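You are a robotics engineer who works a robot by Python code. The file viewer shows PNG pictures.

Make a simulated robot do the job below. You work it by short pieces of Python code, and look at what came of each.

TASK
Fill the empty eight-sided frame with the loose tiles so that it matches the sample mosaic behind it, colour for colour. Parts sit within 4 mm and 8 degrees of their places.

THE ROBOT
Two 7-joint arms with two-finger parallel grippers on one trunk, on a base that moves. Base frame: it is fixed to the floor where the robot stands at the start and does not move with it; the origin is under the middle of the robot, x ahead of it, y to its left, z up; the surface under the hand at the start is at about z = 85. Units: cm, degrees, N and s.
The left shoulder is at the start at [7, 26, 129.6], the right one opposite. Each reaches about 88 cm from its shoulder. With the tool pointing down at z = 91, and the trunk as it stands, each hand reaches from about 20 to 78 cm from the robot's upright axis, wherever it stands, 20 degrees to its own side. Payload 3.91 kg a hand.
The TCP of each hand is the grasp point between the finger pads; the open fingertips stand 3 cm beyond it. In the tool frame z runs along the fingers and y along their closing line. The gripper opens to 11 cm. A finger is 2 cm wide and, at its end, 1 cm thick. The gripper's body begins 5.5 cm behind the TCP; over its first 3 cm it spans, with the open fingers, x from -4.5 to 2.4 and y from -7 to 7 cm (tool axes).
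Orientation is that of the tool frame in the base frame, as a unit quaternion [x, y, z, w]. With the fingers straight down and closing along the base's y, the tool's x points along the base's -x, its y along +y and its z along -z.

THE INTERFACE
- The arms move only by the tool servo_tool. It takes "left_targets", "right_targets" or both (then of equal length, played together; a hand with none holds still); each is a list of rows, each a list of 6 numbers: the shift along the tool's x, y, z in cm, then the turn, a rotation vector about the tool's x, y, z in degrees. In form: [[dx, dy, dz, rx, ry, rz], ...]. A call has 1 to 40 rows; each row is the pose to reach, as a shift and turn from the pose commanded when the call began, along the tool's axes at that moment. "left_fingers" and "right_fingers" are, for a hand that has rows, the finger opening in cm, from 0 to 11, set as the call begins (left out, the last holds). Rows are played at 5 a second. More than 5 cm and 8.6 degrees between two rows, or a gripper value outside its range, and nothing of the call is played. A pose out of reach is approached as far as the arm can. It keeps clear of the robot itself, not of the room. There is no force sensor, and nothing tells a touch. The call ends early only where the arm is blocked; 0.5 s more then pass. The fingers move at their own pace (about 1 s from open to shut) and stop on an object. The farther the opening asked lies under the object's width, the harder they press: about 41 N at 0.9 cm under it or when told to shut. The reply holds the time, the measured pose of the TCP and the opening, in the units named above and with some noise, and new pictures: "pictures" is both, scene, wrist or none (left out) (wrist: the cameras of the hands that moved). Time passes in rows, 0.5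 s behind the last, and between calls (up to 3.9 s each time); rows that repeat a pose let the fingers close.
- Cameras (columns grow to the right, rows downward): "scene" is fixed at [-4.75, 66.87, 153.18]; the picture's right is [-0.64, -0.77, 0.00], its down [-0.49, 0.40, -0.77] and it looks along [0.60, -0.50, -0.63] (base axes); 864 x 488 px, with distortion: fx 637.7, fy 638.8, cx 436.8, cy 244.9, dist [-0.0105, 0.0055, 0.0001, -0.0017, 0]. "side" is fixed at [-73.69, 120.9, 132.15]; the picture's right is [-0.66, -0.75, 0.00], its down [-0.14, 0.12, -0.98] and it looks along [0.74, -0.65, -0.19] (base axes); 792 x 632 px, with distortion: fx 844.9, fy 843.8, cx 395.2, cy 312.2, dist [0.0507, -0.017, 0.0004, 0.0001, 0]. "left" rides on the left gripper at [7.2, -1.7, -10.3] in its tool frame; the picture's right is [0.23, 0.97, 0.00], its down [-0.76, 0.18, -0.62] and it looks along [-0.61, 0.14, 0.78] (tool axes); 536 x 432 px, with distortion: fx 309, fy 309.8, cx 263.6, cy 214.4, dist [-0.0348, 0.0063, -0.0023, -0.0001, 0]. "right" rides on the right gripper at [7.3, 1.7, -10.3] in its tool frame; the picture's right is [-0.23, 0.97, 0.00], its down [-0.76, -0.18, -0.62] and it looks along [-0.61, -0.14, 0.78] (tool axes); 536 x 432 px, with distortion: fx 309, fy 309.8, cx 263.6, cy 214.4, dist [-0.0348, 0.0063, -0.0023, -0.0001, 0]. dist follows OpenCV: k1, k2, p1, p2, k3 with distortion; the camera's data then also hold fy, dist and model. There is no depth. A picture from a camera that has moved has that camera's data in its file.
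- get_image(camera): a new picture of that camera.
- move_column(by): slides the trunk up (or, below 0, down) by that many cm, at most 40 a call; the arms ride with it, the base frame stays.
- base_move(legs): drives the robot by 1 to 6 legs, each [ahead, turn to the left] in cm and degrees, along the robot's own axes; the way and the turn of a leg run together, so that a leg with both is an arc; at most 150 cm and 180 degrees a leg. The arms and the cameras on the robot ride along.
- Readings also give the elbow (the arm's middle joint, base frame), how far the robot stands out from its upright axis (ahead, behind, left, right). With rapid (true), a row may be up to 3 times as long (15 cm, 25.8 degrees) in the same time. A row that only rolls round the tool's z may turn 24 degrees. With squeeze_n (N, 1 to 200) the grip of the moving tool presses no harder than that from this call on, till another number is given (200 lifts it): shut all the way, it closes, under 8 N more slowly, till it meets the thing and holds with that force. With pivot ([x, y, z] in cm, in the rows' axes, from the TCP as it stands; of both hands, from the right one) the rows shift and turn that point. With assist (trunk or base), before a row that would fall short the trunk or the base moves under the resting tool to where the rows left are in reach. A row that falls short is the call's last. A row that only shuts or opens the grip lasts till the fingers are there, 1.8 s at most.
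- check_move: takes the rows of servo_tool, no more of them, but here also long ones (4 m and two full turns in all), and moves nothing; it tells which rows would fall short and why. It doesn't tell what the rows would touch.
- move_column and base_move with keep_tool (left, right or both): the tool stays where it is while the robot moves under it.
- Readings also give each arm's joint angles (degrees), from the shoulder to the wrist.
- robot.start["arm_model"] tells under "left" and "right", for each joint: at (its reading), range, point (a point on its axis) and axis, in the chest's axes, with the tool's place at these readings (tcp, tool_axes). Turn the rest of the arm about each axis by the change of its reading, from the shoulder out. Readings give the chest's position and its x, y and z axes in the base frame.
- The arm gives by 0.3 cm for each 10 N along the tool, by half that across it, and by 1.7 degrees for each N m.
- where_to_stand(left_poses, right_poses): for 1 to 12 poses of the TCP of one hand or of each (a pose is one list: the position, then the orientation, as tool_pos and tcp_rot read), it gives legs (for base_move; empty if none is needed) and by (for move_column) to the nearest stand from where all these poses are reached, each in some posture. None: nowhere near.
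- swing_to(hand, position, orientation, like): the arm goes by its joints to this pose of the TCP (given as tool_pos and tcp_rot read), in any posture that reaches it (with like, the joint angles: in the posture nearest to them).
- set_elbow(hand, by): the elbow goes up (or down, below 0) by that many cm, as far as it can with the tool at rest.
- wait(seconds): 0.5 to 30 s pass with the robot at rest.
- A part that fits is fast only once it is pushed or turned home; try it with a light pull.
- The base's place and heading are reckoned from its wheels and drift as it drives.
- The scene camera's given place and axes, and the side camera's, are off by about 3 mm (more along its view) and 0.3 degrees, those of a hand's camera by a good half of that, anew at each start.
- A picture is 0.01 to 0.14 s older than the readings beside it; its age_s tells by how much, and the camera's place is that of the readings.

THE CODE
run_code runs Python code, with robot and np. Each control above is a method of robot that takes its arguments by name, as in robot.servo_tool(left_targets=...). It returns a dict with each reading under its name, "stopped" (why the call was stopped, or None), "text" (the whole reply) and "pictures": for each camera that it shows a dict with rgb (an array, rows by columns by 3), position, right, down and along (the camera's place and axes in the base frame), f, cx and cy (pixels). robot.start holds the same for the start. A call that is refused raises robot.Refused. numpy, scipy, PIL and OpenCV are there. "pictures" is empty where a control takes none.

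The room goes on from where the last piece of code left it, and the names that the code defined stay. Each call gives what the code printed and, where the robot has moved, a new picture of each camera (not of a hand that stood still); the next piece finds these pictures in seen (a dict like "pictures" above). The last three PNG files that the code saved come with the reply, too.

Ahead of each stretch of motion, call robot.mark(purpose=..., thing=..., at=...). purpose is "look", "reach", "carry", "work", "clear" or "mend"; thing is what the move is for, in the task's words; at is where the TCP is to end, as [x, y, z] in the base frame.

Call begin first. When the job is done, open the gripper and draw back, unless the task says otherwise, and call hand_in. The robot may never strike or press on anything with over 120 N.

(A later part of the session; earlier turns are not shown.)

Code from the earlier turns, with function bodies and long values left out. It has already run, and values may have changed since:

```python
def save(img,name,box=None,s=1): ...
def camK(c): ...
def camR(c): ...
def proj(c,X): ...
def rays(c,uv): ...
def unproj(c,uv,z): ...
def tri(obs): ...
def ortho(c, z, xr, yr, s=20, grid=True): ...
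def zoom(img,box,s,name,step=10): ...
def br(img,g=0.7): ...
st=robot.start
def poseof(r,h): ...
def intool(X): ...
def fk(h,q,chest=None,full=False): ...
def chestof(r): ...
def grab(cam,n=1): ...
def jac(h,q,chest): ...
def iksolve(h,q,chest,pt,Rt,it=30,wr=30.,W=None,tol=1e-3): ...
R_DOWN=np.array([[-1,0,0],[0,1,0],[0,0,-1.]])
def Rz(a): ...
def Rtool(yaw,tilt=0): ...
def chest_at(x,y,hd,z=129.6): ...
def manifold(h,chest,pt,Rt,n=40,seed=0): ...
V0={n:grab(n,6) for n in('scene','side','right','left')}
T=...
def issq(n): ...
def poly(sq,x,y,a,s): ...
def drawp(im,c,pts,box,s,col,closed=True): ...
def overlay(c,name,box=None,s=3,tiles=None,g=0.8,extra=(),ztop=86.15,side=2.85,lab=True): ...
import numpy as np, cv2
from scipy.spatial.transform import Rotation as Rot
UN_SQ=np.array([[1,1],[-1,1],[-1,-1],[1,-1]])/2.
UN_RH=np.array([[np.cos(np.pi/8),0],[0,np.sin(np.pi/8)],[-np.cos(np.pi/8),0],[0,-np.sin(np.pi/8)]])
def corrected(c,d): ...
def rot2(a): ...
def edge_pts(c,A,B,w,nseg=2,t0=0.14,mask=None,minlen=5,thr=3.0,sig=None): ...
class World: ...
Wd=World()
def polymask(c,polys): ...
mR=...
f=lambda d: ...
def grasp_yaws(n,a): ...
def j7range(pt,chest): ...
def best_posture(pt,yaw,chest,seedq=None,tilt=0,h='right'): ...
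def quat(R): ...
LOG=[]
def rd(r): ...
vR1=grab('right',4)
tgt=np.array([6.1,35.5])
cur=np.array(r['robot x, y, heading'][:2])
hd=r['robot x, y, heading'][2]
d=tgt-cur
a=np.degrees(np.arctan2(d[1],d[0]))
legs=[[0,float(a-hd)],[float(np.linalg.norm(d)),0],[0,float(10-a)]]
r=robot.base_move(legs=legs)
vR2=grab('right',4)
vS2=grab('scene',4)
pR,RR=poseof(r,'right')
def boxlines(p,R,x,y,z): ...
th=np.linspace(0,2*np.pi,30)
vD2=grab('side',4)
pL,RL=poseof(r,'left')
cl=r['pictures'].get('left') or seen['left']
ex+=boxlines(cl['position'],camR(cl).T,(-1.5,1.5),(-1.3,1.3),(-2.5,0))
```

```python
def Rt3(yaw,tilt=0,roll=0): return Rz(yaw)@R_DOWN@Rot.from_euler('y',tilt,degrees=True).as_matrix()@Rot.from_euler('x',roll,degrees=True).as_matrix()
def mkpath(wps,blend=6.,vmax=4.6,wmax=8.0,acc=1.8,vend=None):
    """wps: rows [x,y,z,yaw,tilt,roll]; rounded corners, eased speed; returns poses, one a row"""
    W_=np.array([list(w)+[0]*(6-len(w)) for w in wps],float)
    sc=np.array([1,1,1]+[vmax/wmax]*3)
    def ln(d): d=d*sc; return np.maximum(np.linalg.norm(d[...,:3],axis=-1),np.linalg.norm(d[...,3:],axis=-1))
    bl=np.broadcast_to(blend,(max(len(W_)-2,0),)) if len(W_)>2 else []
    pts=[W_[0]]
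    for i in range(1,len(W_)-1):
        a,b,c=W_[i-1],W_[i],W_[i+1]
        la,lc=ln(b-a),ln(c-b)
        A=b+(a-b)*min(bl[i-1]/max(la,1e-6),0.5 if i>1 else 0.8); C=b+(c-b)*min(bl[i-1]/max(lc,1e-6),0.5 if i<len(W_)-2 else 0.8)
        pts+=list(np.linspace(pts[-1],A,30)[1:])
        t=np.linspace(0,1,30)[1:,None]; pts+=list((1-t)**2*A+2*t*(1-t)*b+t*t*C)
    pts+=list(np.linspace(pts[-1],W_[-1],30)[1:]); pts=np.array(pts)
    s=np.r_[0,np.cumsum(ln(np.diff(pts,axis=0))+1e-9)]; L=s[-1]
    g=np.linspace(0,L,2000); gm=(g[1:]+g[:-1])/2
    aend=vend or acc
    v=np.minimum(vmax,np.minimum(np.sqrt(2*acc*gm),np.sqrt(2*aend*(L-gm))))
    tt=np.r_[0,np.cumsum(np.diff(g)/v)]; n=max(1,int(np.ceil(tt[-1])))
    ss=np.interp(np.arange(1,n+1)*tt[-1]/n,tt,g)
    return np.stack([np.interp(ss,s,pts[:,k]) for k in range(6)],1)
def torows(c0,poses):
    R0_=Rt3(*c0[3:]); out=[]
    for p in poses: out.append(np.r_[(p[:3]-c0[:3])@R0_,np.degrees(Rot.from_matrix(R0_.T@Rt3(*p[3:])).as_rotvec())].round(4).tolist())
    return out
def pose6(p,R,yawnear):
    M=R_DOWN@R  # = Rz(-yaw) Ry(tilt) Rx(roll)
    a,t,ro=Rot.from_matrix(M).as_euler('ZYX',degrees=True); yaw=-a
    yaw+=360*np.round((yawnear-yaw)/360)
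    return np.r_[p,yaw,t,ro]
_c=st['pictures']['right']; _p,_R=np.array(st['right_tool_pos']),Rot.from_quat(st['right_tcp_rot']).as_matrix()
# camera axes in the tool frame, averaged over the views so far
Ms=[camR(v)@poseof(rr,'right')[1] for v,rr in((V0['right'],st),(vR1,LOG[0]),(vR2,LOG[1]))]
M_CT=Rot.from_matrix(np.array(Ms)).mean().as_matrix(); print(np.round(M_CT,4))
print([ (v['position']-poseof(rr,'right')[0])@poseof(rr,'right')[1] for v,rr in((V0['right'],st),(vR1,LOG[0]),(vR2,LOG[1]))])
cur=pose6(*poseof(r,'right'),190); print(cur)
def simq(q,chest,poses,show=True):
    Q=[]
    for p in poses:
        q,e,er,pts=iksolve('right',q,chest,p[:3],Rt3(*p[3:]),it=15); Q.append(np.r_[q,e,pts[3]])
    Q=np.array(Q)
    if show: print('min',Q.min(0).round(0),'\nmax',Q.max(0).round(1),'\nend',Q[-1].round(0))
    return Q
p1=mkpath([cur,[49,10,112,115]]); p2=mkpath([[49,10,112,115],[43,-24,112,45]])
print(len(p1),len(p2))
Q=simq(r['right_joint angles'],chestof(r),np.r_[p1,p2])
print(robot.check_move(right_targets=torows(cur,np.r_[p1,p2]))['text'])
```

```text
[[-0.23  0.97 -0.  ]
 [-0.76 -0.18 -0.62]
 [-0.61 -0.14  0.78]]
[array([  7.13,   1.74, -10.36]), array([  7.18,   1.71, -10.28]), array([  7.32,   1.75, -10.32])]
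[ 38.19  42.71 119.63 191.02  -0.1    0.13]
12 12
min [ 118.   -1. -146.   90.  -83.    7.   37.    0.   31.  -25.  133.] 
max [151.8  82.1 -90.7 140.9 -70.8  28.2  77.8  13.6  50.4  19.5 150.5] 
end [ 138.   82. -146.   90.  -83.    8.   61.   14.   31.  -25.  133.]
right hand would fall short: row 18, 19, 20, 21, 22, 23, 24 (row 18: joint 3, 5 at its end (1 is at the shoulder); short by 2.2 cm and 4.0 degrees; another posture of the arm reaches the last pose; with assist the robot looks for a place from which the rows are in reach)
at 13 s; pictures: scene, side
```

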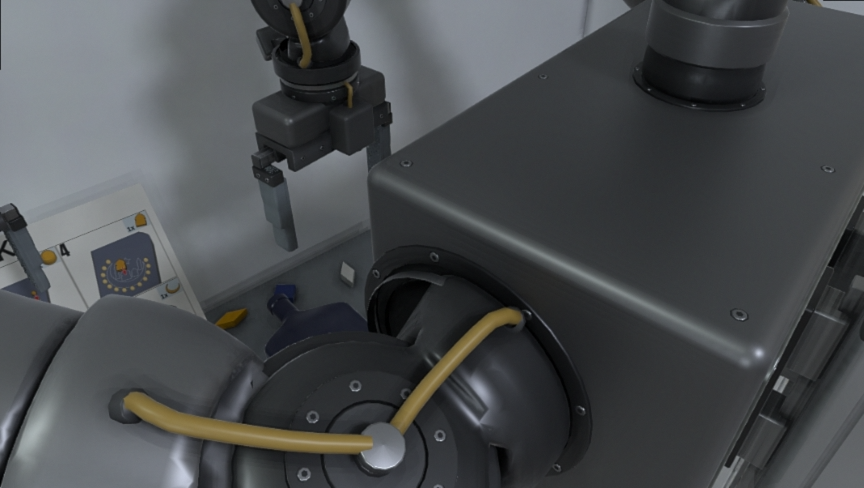

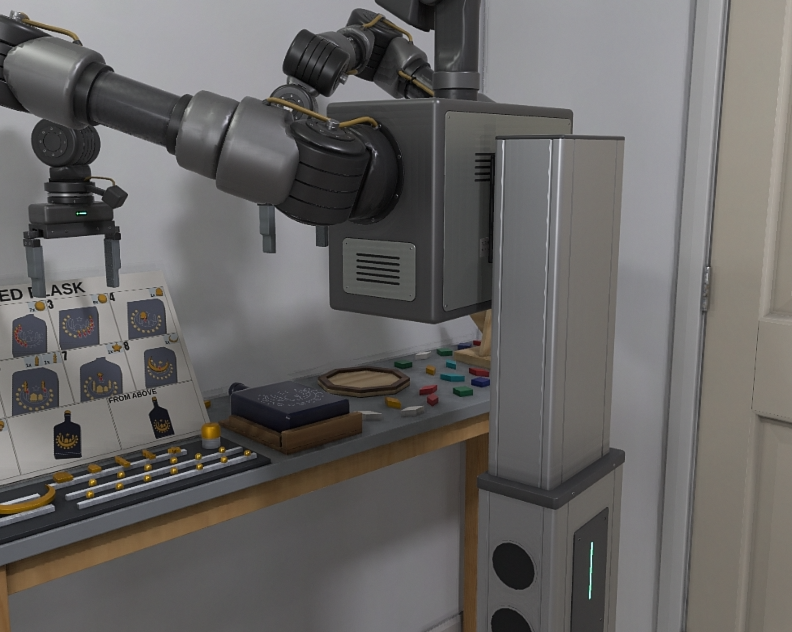

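```python
ch0=chestof(r)
def chz(z): return (np.r_[ch0[0][:2],z],ch0[1])
tg=[('F',(56.4,14.4),25),('Fl',(56.4,21),25),('Fn',(50,14.4),25),('Fn',(50,14.4),-20),('R4',None,0.5),('B4',(64.5,-27),15),('G3',None,0),('Y4',None,45),('B3',None,17),('T4',None,29),('G1',None,75),('R1',None,114),('W3',None,107),('W2',None,55),('Y1',(62.3,48.7),70),('B1',None,51),('W1',None,4)]
for z in (132,136,139,142):
    print('trunk',z)
    for n,xy,yaw in tg:
        q,m,pts=best_posture([*(xy or Wd.p[n][:2]),88.7],yaw,chz(z))
        print('  ',n,yaw,'m=%.1f'%m,q.round(0),pts[3].round(0))
```

```text
trunk 132
   F 25 m=23.1 [  83.   39. -117.  103.  -61.  -12.  139.] [ 52.  -5. 127.]
   Fl 25 m=22.9 [  84.   29. -117.  101.  -61.  -11.  146.] [ 54.   1. 127.]
   Fn 25 m=21.7 [  82.   41. -118.  116.  -62.  -20.  148.] [ 51.  -6. 126.]
   Fn -20 m=-3.0 [ 50.  47. -70. 108. -83. -26. 171.] [ 44. -11. 115.]
   R4 0.5 m=10.3 [  73.   51. -137.   21.  -45.   46.   97.] [ 46. -13. 122.]
   B4 15 m=26.7 [  75.   55. -120.   33.  -56.   29.   76.] [ 45. -15. 124.]
   G3 0 m=26.4 [  80.   60. -115.   63.  -58.   10.  109.] [ 44. -17. 127.]
   Y4 45 m=34.0 [ 28.  90. -68.  82. -50.   5.  50.] [ 27. -27. 130.]
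   B3 17 m=43.8 [  8.  99. -66. 100. -32.   0.  88.] [ 25. -27. 135.]
   T4 29 m=20.4 [ 36.  89. -80. 124. -51. -23.  98.] [ 27. -27. 129.]
   G1 75 m=8.6 [  74.   62. -120.  135.  -61.  -36.   93.] [ 42. -18. 125.]
   R1 114 m=7.2 [  78.   40. -127.  137.  -63.  -37.   78.] [ 51.  -6. 124.]
   W3 107 m=6.8 [  80.   17. -130.  137.  -65.  -38.  109.] [ 54.   8. 124.]
   W2 55 m=13.3 [  82.    9. -125.  126.  -64.  -27.  159.] [ 54.  14. 125.]
   Y1 70 m=2.6 [  80.  -20. -128.   33.  -62.   22.   94.] [ 47.  32. 124.]
   B1 51 m=21.5 [  83.   -2. -119.   60.  -62.    8.  115.] [ 53.  21. 126.]
   W1 4 m=10.7 [  79.   17. -106.   81.  -69.   -7.  161.] [ 54.   9. 124.]
trunk 136
   F 25 m=25.8 [  77.   38. -115.   98.  -58.  -14.  134.] [ 51.  -5. 128.]
   Fl 25 m=24.9 [  78.   28. -116.   95.  -59.  -13.  142.] [ 53.   1. 128.]
   Fn 25 m=24.6 [  76.   40. -116.  110.  -59.  -22.  143.] [ 50.  -6. 127.]
   Fn -20 m=-1.7 [ 45.  44. -69. 104. -83. -31. 171.] [ 43.  -9. 116.]
   R4 0.5 m=2.4 [  64.   47. -145.   15.  -26.   55.  114.] [ 45. -12. 122.]
   B4 15 m=20.1 [  69.   50. -127.   25.  -46.   37.   82.] [ 46. -12. 125.]
   G3 0 m=29.0 [  72.   57. -110.   56.  -55.   10.  106.] [ 44. -15. 128.]
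   Y4 45 m=39.8 [ 40.  86. -87.  77. -44.   6.  50.] [ 28. -26. 132.]
   B3 17 m=49.0 [ 11.  93. -70.  95. -31.  -1.  86.] [ 26. -27. 135.]
   T4 29 m=26.0 [ 37.  85. -87. 118. -45. -25.  95.] [ 28. -26. 131.]
   G1 75 m=15.4 [  62.   62. -112.  129.  -58.  -38.   84.] [ 41. -18. 125.]
   R1 114 m=14.2 [  70.   42. -122.  130.  -62.  -40.   69.] [ 49.  -7. 124.]
   W3 107 m=13.8 [  73.   20. -129.  130.  -64.  -40.  100.] [ 53.   6. 124.]
   W2 55 m=19.2 [  75.   12. -123.  119.  -65.  -30.  151.] [ 53.  12. 124.]
   Y1 70 m=-1.4 [  75.  -22. -137.   29.  -56.   27.   97.] [ 46.  32. 125.]
   B1 51 m=19.9 [  77.   -3. -116.   52.  -62.    5.  109.] [ 52.  22. 126.]
   W1 4 m=15.6 [  74.   16. -106.   75.  -67.  -10.  156.] [ 53.  10. 125.]
trunk 139
   F 25 m=27.5 [  73.   37. -114.   93.  -57.  -16.  131.] [ 51.  -4. 128.]
   Fl 25 m=26.3 [  74.   28. -115.   90.  -58.  -15.  138.] [ 53.   2. 128.]
   Fn 25 m=26.6 [  71.   40. -114.  106.  -57.  -24.  139.] [ 50.  -6. 127.]
   Fn -20 m=-0.6 [ 42.  41. -68. 101. -83. -35. 171.] [ 42.  -8. 117.]
   R4 0.5 m=-0.9 [  54.   44. -146.    3.  -14.   61.  125.] [ 43. -10. 120.]
   B4 15 m=11.3 [  63.   46. -136.   19.  -34.   46.   93.] [ 46. -11. 124.]
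   G3 0 m=31.4 [  67.   54. -108.   50.  -53.   11.  104.] [ 45. -14. 129.]
   Y4 45 m=43.4 [ 37.  82. -87.  72. -41.   7.  50.] [ 29. -25. 132.]
   B3 17 m=53.4 [ 14.  89. -75.  91. -30.  -1.  85.] [ 26. -27. 136.]
   T4 29 m=30.6 [ 31.  82. -85. 113. -41. -25.  92.] [ 29. -25. 132.]
   G1 75 m=20.6 [  56.   61. -109.  123.  -54.  -39.   78.] [ 40. -18. 126.]
   R1 114 m=19.6 [  64.   43. -118.  124.  -59.  -41.   62.] [ 47.  -8. 125.]
   W3 107 m=19.4 [  67.   23. -125.  125.  -64.  -42.   92.] [ 51.   4. 123.]
   W2 55 m=20.3 [  70.   13. -122.  114.  -64.  -32.  146.] [ 52.  11. 125.]
   Y1 70 m=-1.3 [  75.  -22. -146.   33.  -45.   29.  107.] [ 46.  32. 127.]
   B1 51 m=17.8 [  73.   -5. -116.   44.  -61.    4.  104.] [ 51.  23. 127.]
   W1 4 m=18.7 [  70.   15. -104.   70.  -65.  -12.  152.] [ 53.  10. 125.]
trunk 142
   F 25 m=29.3 [  68.   36. -112.   88.  -55.  -16.  127.] [ 50.  -4. 129.]
   Fl 25 m=27.8 [  69.   27. -113.   85.  -56.  -16.  133.] [ 52.   2. 128.]
   Fn 25 m=28.8 [  66.   39. -112.  101.  -55.  -25.  134.] [ 49.  -6. 128.]
   Fn -20 m=2.2 [ 46.  41. -78.  98. -74. -35. 170.] [ 43.  -8. 121.]
   R4 0.5 m=-1.8 [  50.   43. -146.    3.   -8.   58.  131.] [ 42. -10. 122.]
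   B4 15 m=-0.4 [  58.   44. -146.   16.  -15.   50.  111.] [ 44. -10. 125.]
   G3 0 m=34.9 [  63.   50. -109.   43.  -49.   15.  103.] [ 45. -12. 129.]
   Y4 45 m=46.5 [ 35.  78. -87.  67. -38.   9.  49.] [ 30. -24. 133.]
   B3 17 m=56.0 [ 15.  85. -77.  86. -28.  -1.  84.] [ 27. -26. 136.]
   T4 29 m=35.6 [ 28.  78. -85. 108. -37. -25.  89.] [ 29. -25. 133.]
   G1 75 m=26.1 [  49.   60. -104.  118.  -50.  -40.   72.] [ 39. -18. 127.]
   R1 114 m=25.3 [  57.   44. -113.  119.  -57.  -42.   54.] [ 45.  -9. 125.]
   W3 107 m=23.6 [  62.   25. -123.  119.  -60.  -43.   84.] [ 50.   2. 124.]
   W2 55 m=22.3 [  65.   14. -121.  109.  -62.  -34.  139.] [ 51.  10. 125.]
   Y1 70 m=-1.6 [  70.  -22. -146.   28.  -43.   27.  104.] [ 45.  32. 128.]
   B1 51 m=14.4 [  68.   -9. -117.   33.  -59.    6.   99.] [ 49.  25. 127.]
   W1 4 m=20.6 [  66.   13. -103.   63.  -63.  -13.  147.] [ 52.  11. 126.]
at 13 s; pictures: none, as the robot has not moved
```

```python
for a,b in (([55,12,110,115],[57,-25,111.5,75]),([55,12,110,115],[58,-22,111.5,80]),([55,12,110,115],[60,-24,111,70])):
    p1=mkpath([cur,a]); p2=mkpath([a,b])
    Q=simq(r['right_joint angles'],chestof(r),np.r_[p1,p2])
    print(b,robot.check_move(right_targets=torows(cur,np.r_[p1,p2]))['text'])
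```

```text
min [ 114.   -1. -146.   75.  -83.   12.   23.    0.   34.  -23.  138.] 
max [142.9  72.1 -90.9 131.6 -70.8  28.1  60.4   2.5  51.   19.5 150.5] 
end [ 138.   72. -146.   75.  -83.   15.   23.    3.   35.  -23.  138.]
[57, -25, 111.5, 75] right hand would fall short: row 20, 21, 22, 23 (row 20: joint 3, 5 at its end (1 is at the shoulder); short by 2.3 cm and 2.0 degrees; another posture of the arm reaches the last pose; with assist the robot looks for a place from which the rows are in reach)
min [ 114.   -1. -146.   81.  -83.   12.   25.    0.   35.  -22.  139.] 
max [141.7  70.7 -90.9 131.6 -70.8  28.1  60.4   1.5  51.   19.5 150.5] 
end [ 139.   71. -146.   81.  -83.   16.   25.    1.   35.  -22.  139.]
[58, -22, 111.5, 80] right hand would fall short: row 20, 21, 22 (row 20: joint 3, 5 at its end (1 is at the shoulder); short by 1.2 cm and 1.0 degrees; another posture of the arm reaches the last pose; with assist the robot looks for a place from which the rows are in reach)
min [ 114.   -1. -146.   73.  -83.   12.   29.    0.   36.  -22.  139.] 
max [138.3  69.  -90.9 131.6 -70.8  28.1  60.4   0.1  51.   19.5 150.5] 
end [ 136.   68. -146.   73.  -83.   18.   29.    0.   36.  -21.  139.]
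[60, -24, 111, 70] every row is in reach
at 13 s; pictures: scene, side
```

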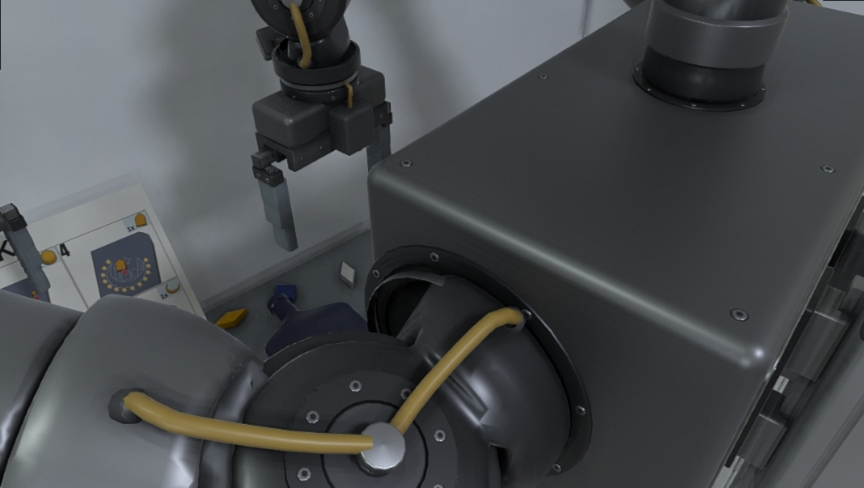

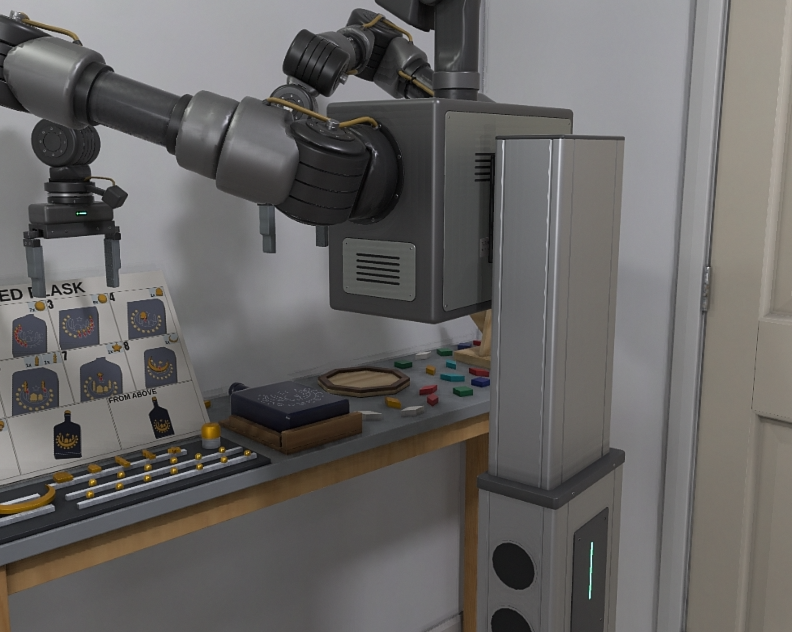

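```python
CMD=cur.copy()
def servo(poses,fingers=None,check=False,**kw):
    global CMD,r
    poses=np.atleast_2d(np.array(poses,float))
    rows=torows(CMD,poses); a=dict(right_targets=rows,**kw)
    if fingers is not None: a['right_fingers']=float(fingers)
    if check:
        t=robot.check_move(right_targets=rows)['text']
        if 'every row' not in t: raise RuntimeError(t)
    r=robot.servo_tool(**a); CMD=poses[-1].copy()
    d=rd(r); d['cmd']=CMD.copy(); d['poses']=poses; LOG.append(d)
    m=pose6(*poseof(r,'right'),CMD[3])
    print('t',r['t'],'stopped',r['stopped'],'n',len(rows),'meas',m,'err',m-CMD,'open',r['right_opening'],'\n   q',r['right_joint angles'],'elbow',r['right_elbow'],'chest z',r['chest position'][2])
    return r
robot.mark(purpose='look',thing='frame',at=[53,9,99])
p1=mkpath([CMD,[53,9,99,105]])
Q=simq(r['right_joint angles'],chestof(r),p1)
servo(p1,check=True)
print(r['text'])
```

```text
min [ 100.   -1. -115.  120.  -74.   -4.   37.    0.   47.  -13.  133.] 
max [123.3  51.8 -90.9 135.9 -70.7  27.9  67.4   0.   52.6  19.7 150.4] 
end [ 100.   52. -115.  124.  -72.   -4.   66.    0.   48.  -13.  133.]
t 16.0 stopped None n 14 meas [ 52.94   9.06  99.03 104.95   0.2    0.3 ] err [-0.06  0.06  0.03 -0.05  0.2   0.3 ] open 11.0 
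   q [103.5, 50.7, -120.0, 124.2, -69.1, -3.9, 66.9] elbow [47.88, -11.82, 134.26] chest z 129.62
t: 16.0
left_tool_pos: [51.63, 73.16, 114.25]
left_tcp_rot: [-0.098, 0.995, 0.0, 0.0]
left_opening: 10.97
left_joint angles: [114.5, 36.9, -108.1, 100.1, -83.7, 18.6, 151.1]
left_elbow: [31.71, 86.73, 142.09]
right_tool_pos: [52.94, 9.06, 99.03]
right_tcp_rot: [0.793, -0.609, 0.003, -0.001]
right_opening: 11.0
right_joint angles: [103.5, 50.7, -120.0, 124.2, -69.1, -3.9, 66.9]
right_elbow: [47.88, -11.82, 134.26]
right joints allow a turn about the tool's z of: [100.0, -240.0]
trunk travel left (down, up): [-80.7, 13.3]
robot x, y, heading: [5.41, 34.07, 11.2]
stands out: [58.4, 28.4, 54.0, 61.3]
chest position: [5.23, 34.21, 129.62]
chest axes: [[0.9808, 0.1952, -0.0002], [-0.1952, 0.9808, -0.0001], [0.0002, 0.0002, 1.0]]
at 16 s; pictures: scene, right, side
```

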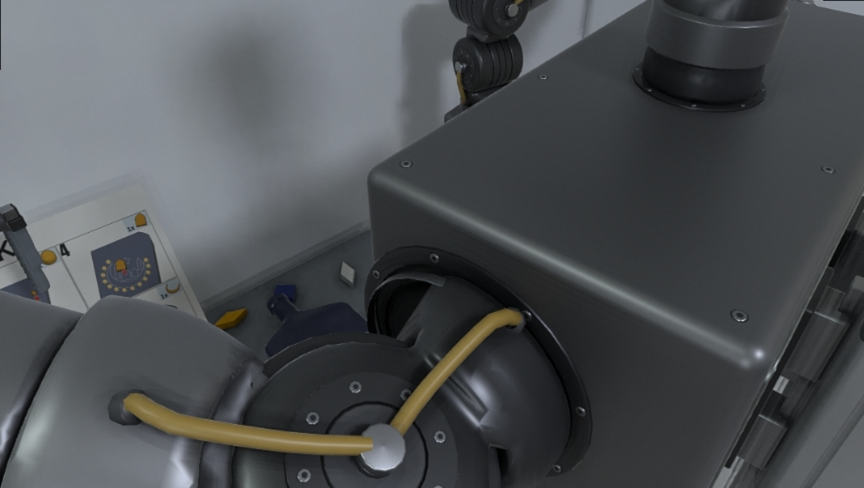

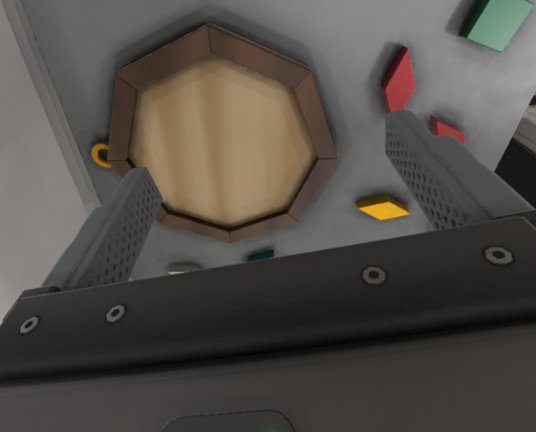

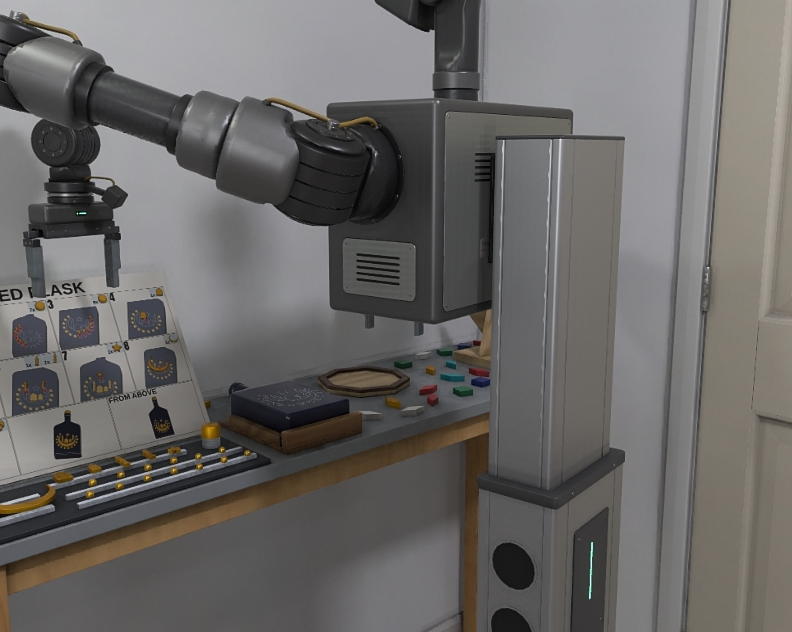

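```python
def visible(v,objs,mask):
    c=Wd.cam(v); out=[]
    for o in objs:
        if o=='F': out.append(o); continue
        uv=proj(c,Wd.pts(o,'t',UN_SQ if issq(o) else UN_RH)); ok=0
        for u in uv:
            if 2<u[0]<533 and 2<u[1]<429 and not mask[int(u[1]),int(u[0])]: ok+=1
        if ok>=2: out.append(o)
    return out
def newview(objs=None,mask=None,n=3,excl=()):
    v=grab('right',n); v['cam']='right'; del v['all']; mask=mR if mask is None else mask
    v['rd']=LOG[-1]
    objs=visible(v,[o for o in (objs or list(LOOSE)+['F']) if o not in excl],mask)
    return Wd.add(v,objs,mask)
def refit(v,ws=(4,3,2,1.5),keys=None,allv=True):
    for w in ws:
        Wd.measure(v,w); Wd.solve(keys or list(Wd.p),it=1)
    if allv:
        for u in Wd.views: Wd.measure(u,1.5)
        Wd.solve(keys or list(Wd.p),it=2)
    print('view',v['id'],'n',len(Wd.vres(v,Wd.p)),'res',round(1.48*np.median(np.abs(Wd.vres(v,Wd.p))),2),'vcorr',Wd.p['v_%d'%v['id']].round(3))
def rep(*ks):
    for k in ks: print(k,np.array2string(Wd.p[k],precision=3),np.array2string(Wd.sd.get(k,np.zeros(1)),precision=3))
LOOSE=list(T)
v5=newview(); refit(v5)
Wd.show(v5,'a.png',(60,0,536,290),3)
robot.mark(purpose='look',thing='sample mosaic',at=[53,9,111])
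r=robot.move_column(by=12); LOG.append(rd(r)); print(r['text'])
CMD[2]+=12
v6=newview(); refit(v6)
Wd.show(v6,'b.png',(60,0,536,290),3)
rep('F','fr','fz','zt','h','s','m_right','sh')
```

```text
view 5 n 71 res 0.49 vcorr [-0.01  0.    0.   -0.02 -0.01  0.02]
t: 18.0
left_tool_pos: [51.72, 73.22, 126.22]
left_tcp_rot: [-0.099, 0.995, 0.0, -0.001]
left_opening: 10.97
left_joint angles: [114.7, 36.8, -108.2, 100.0, -83.7, 18.8, 151.1]
left_elbow: [32.17, 86.76, 154.02]
right_tool_pos: [53.1, 9.09, 111.05]
right_tcp_rot: [0.793, -0.609, 0.003, -0.001]
right_opening: 11.0
right_joint angles: [104.2, 50.5, -120.9, 124.2, -68.7, -3.7, 66.8]
right_elbow: [47.65, -11.98, 146.58]
trunk travel left (down, up): [-92.7, 1.3]
robot x, y, heading: [5.41, 34.07, 11.2]
stands out: [58.4, 28.4, 54.0, 61.2]
chest position: [5.25, 34.1, 141.56]
chest axes: [[0.9808, 0.1952, -0.0005], [-0.1952, 0.9808, 0.0], [0.0005, 0.0001, 1.0]]
view 6 n 82 res 0.31 vcorr [ 0.01  0.02  0.02 -0.01  0.02 -0.04]
F [56.452 14.242  2.336] [0.051 0.05  0.197]
fr [7.684 9.577] [0.017 0.022]
fz [86.355 85.66 ] [0.119 0.121]
zt [85.083] [0.12]
h [1.146] [0.011]
s [2.866 2.894] [0.014 0.011]
m_right [-0.082  0.086  0.385 -0.165  0.039  0.178] [0.053 0.083 0.089 0.064 0.075 0.075]
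sh [-0.261 -0.191  0.232 -0.006] [0.066 0.063 0.079 0.027]
at 18 s; pictures: scene, right, left, side, a.png, b.png
```

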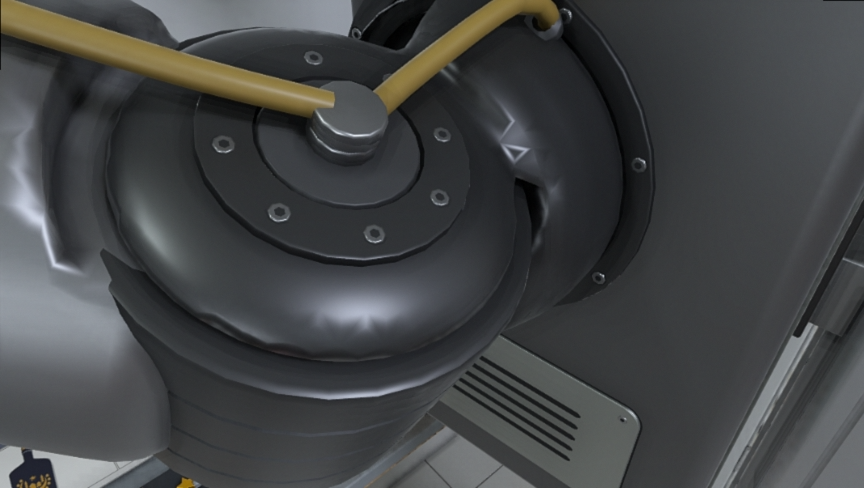

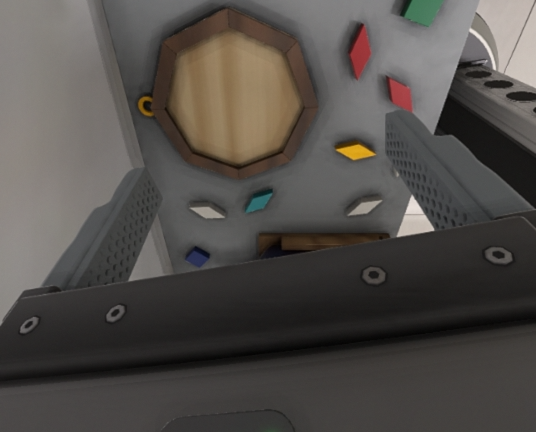

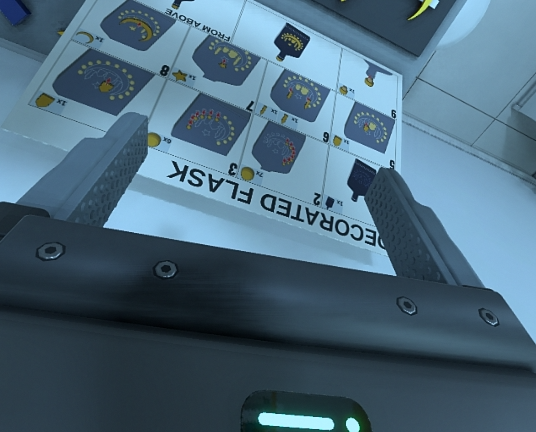

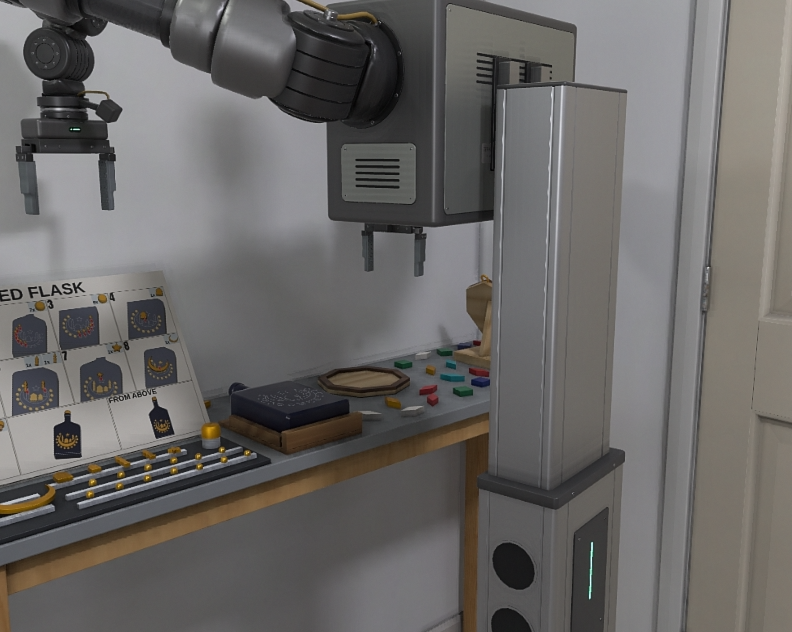

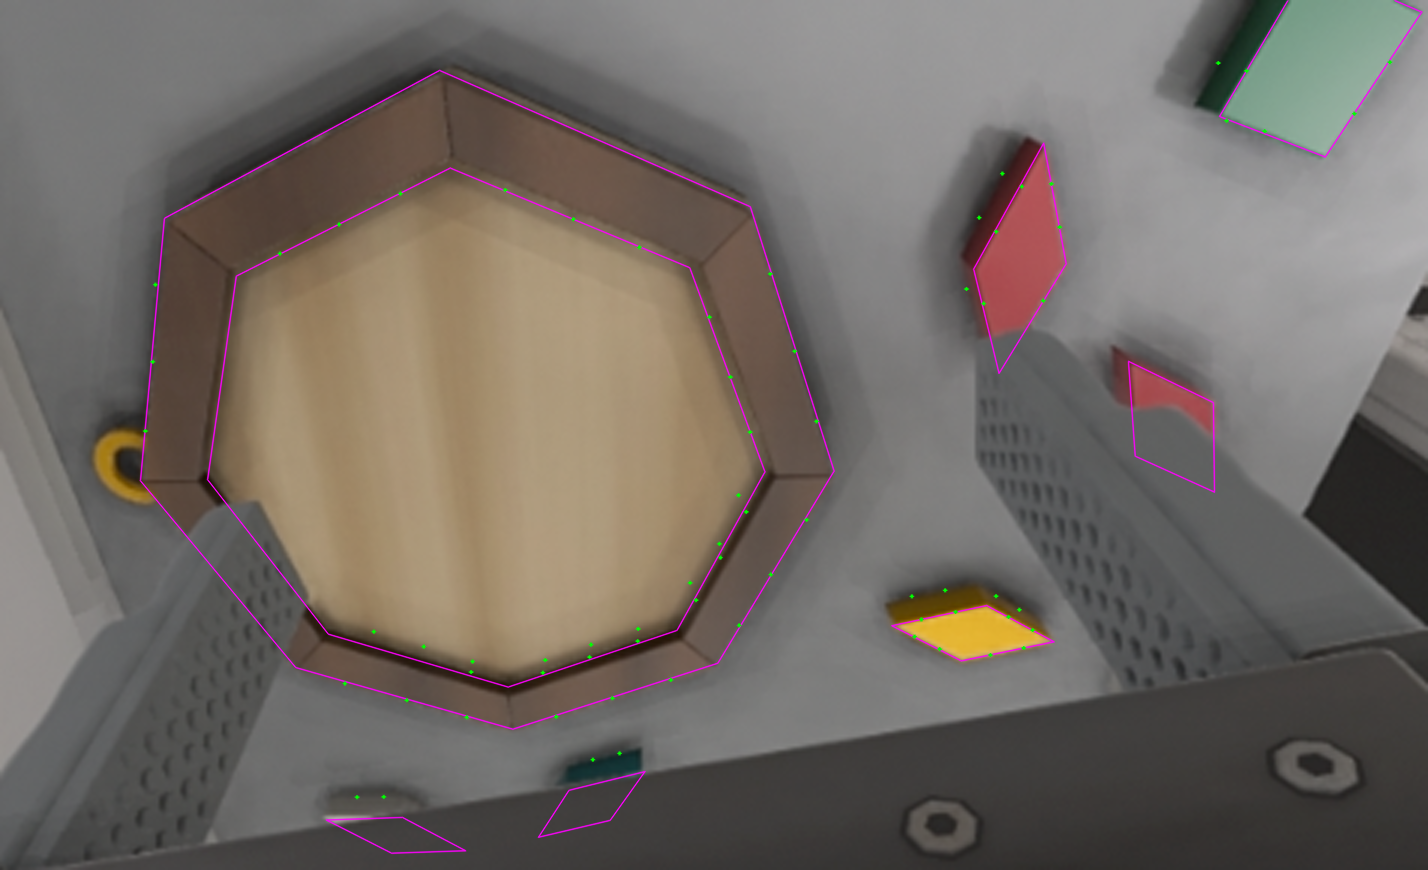

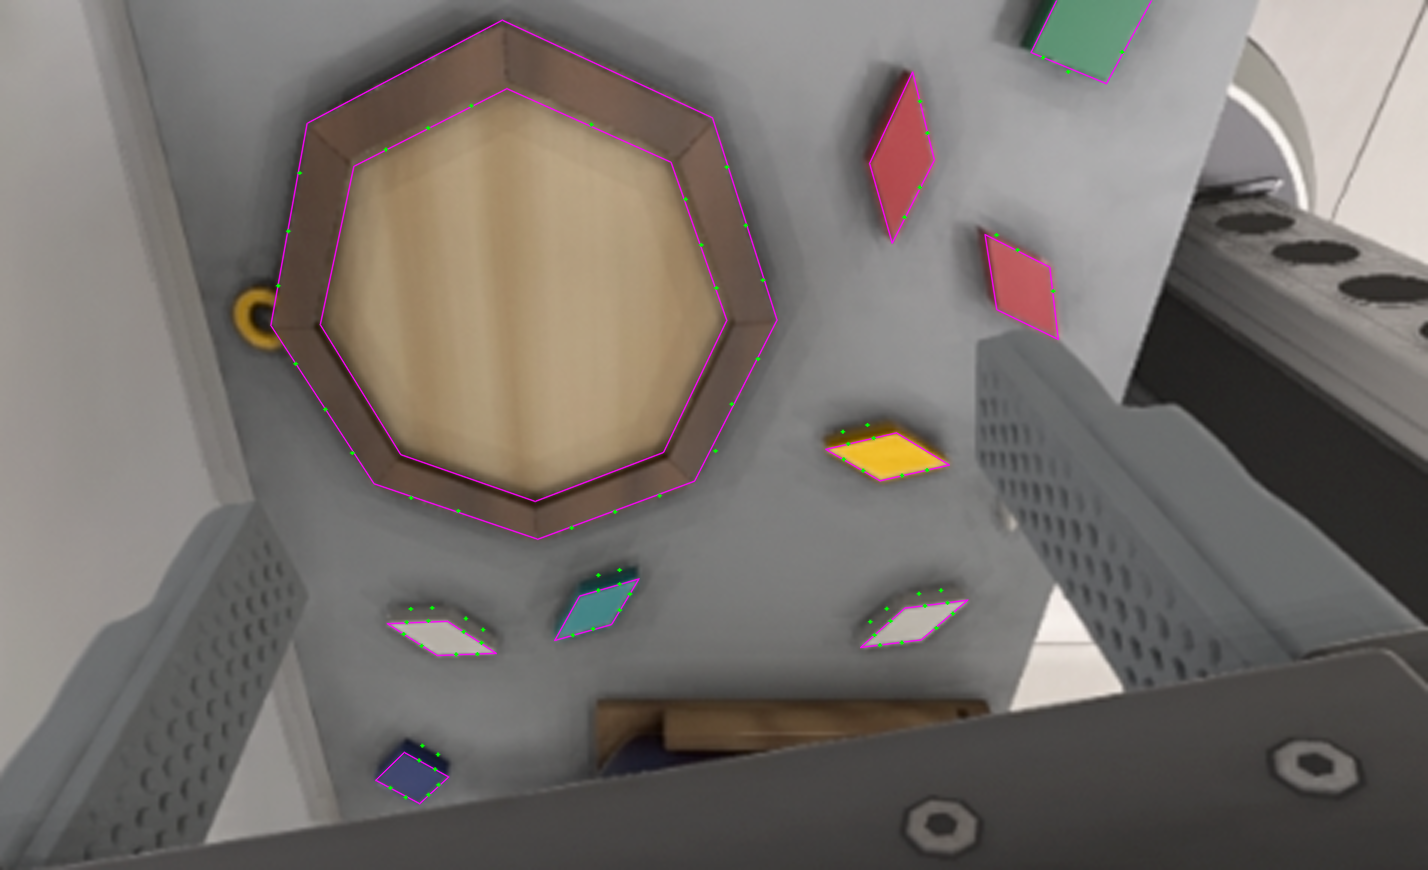

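```python
zoom(br(v5['rgb'],0.7),(200,140,350,250),9,'a.png',10)
zoom(br(v5['rgb'],0.7),(90,10,320,120),6,'b.png',10)
vD3=grab('side',10); vD3['cam']='side'; vD3['shift']='sh'
zoom(br(vD3['rgb'],0.7),(310,355,450,425),10,'c.png',10)
```

```text
at 18 s; pictures: a.png, b.png, c.png
```

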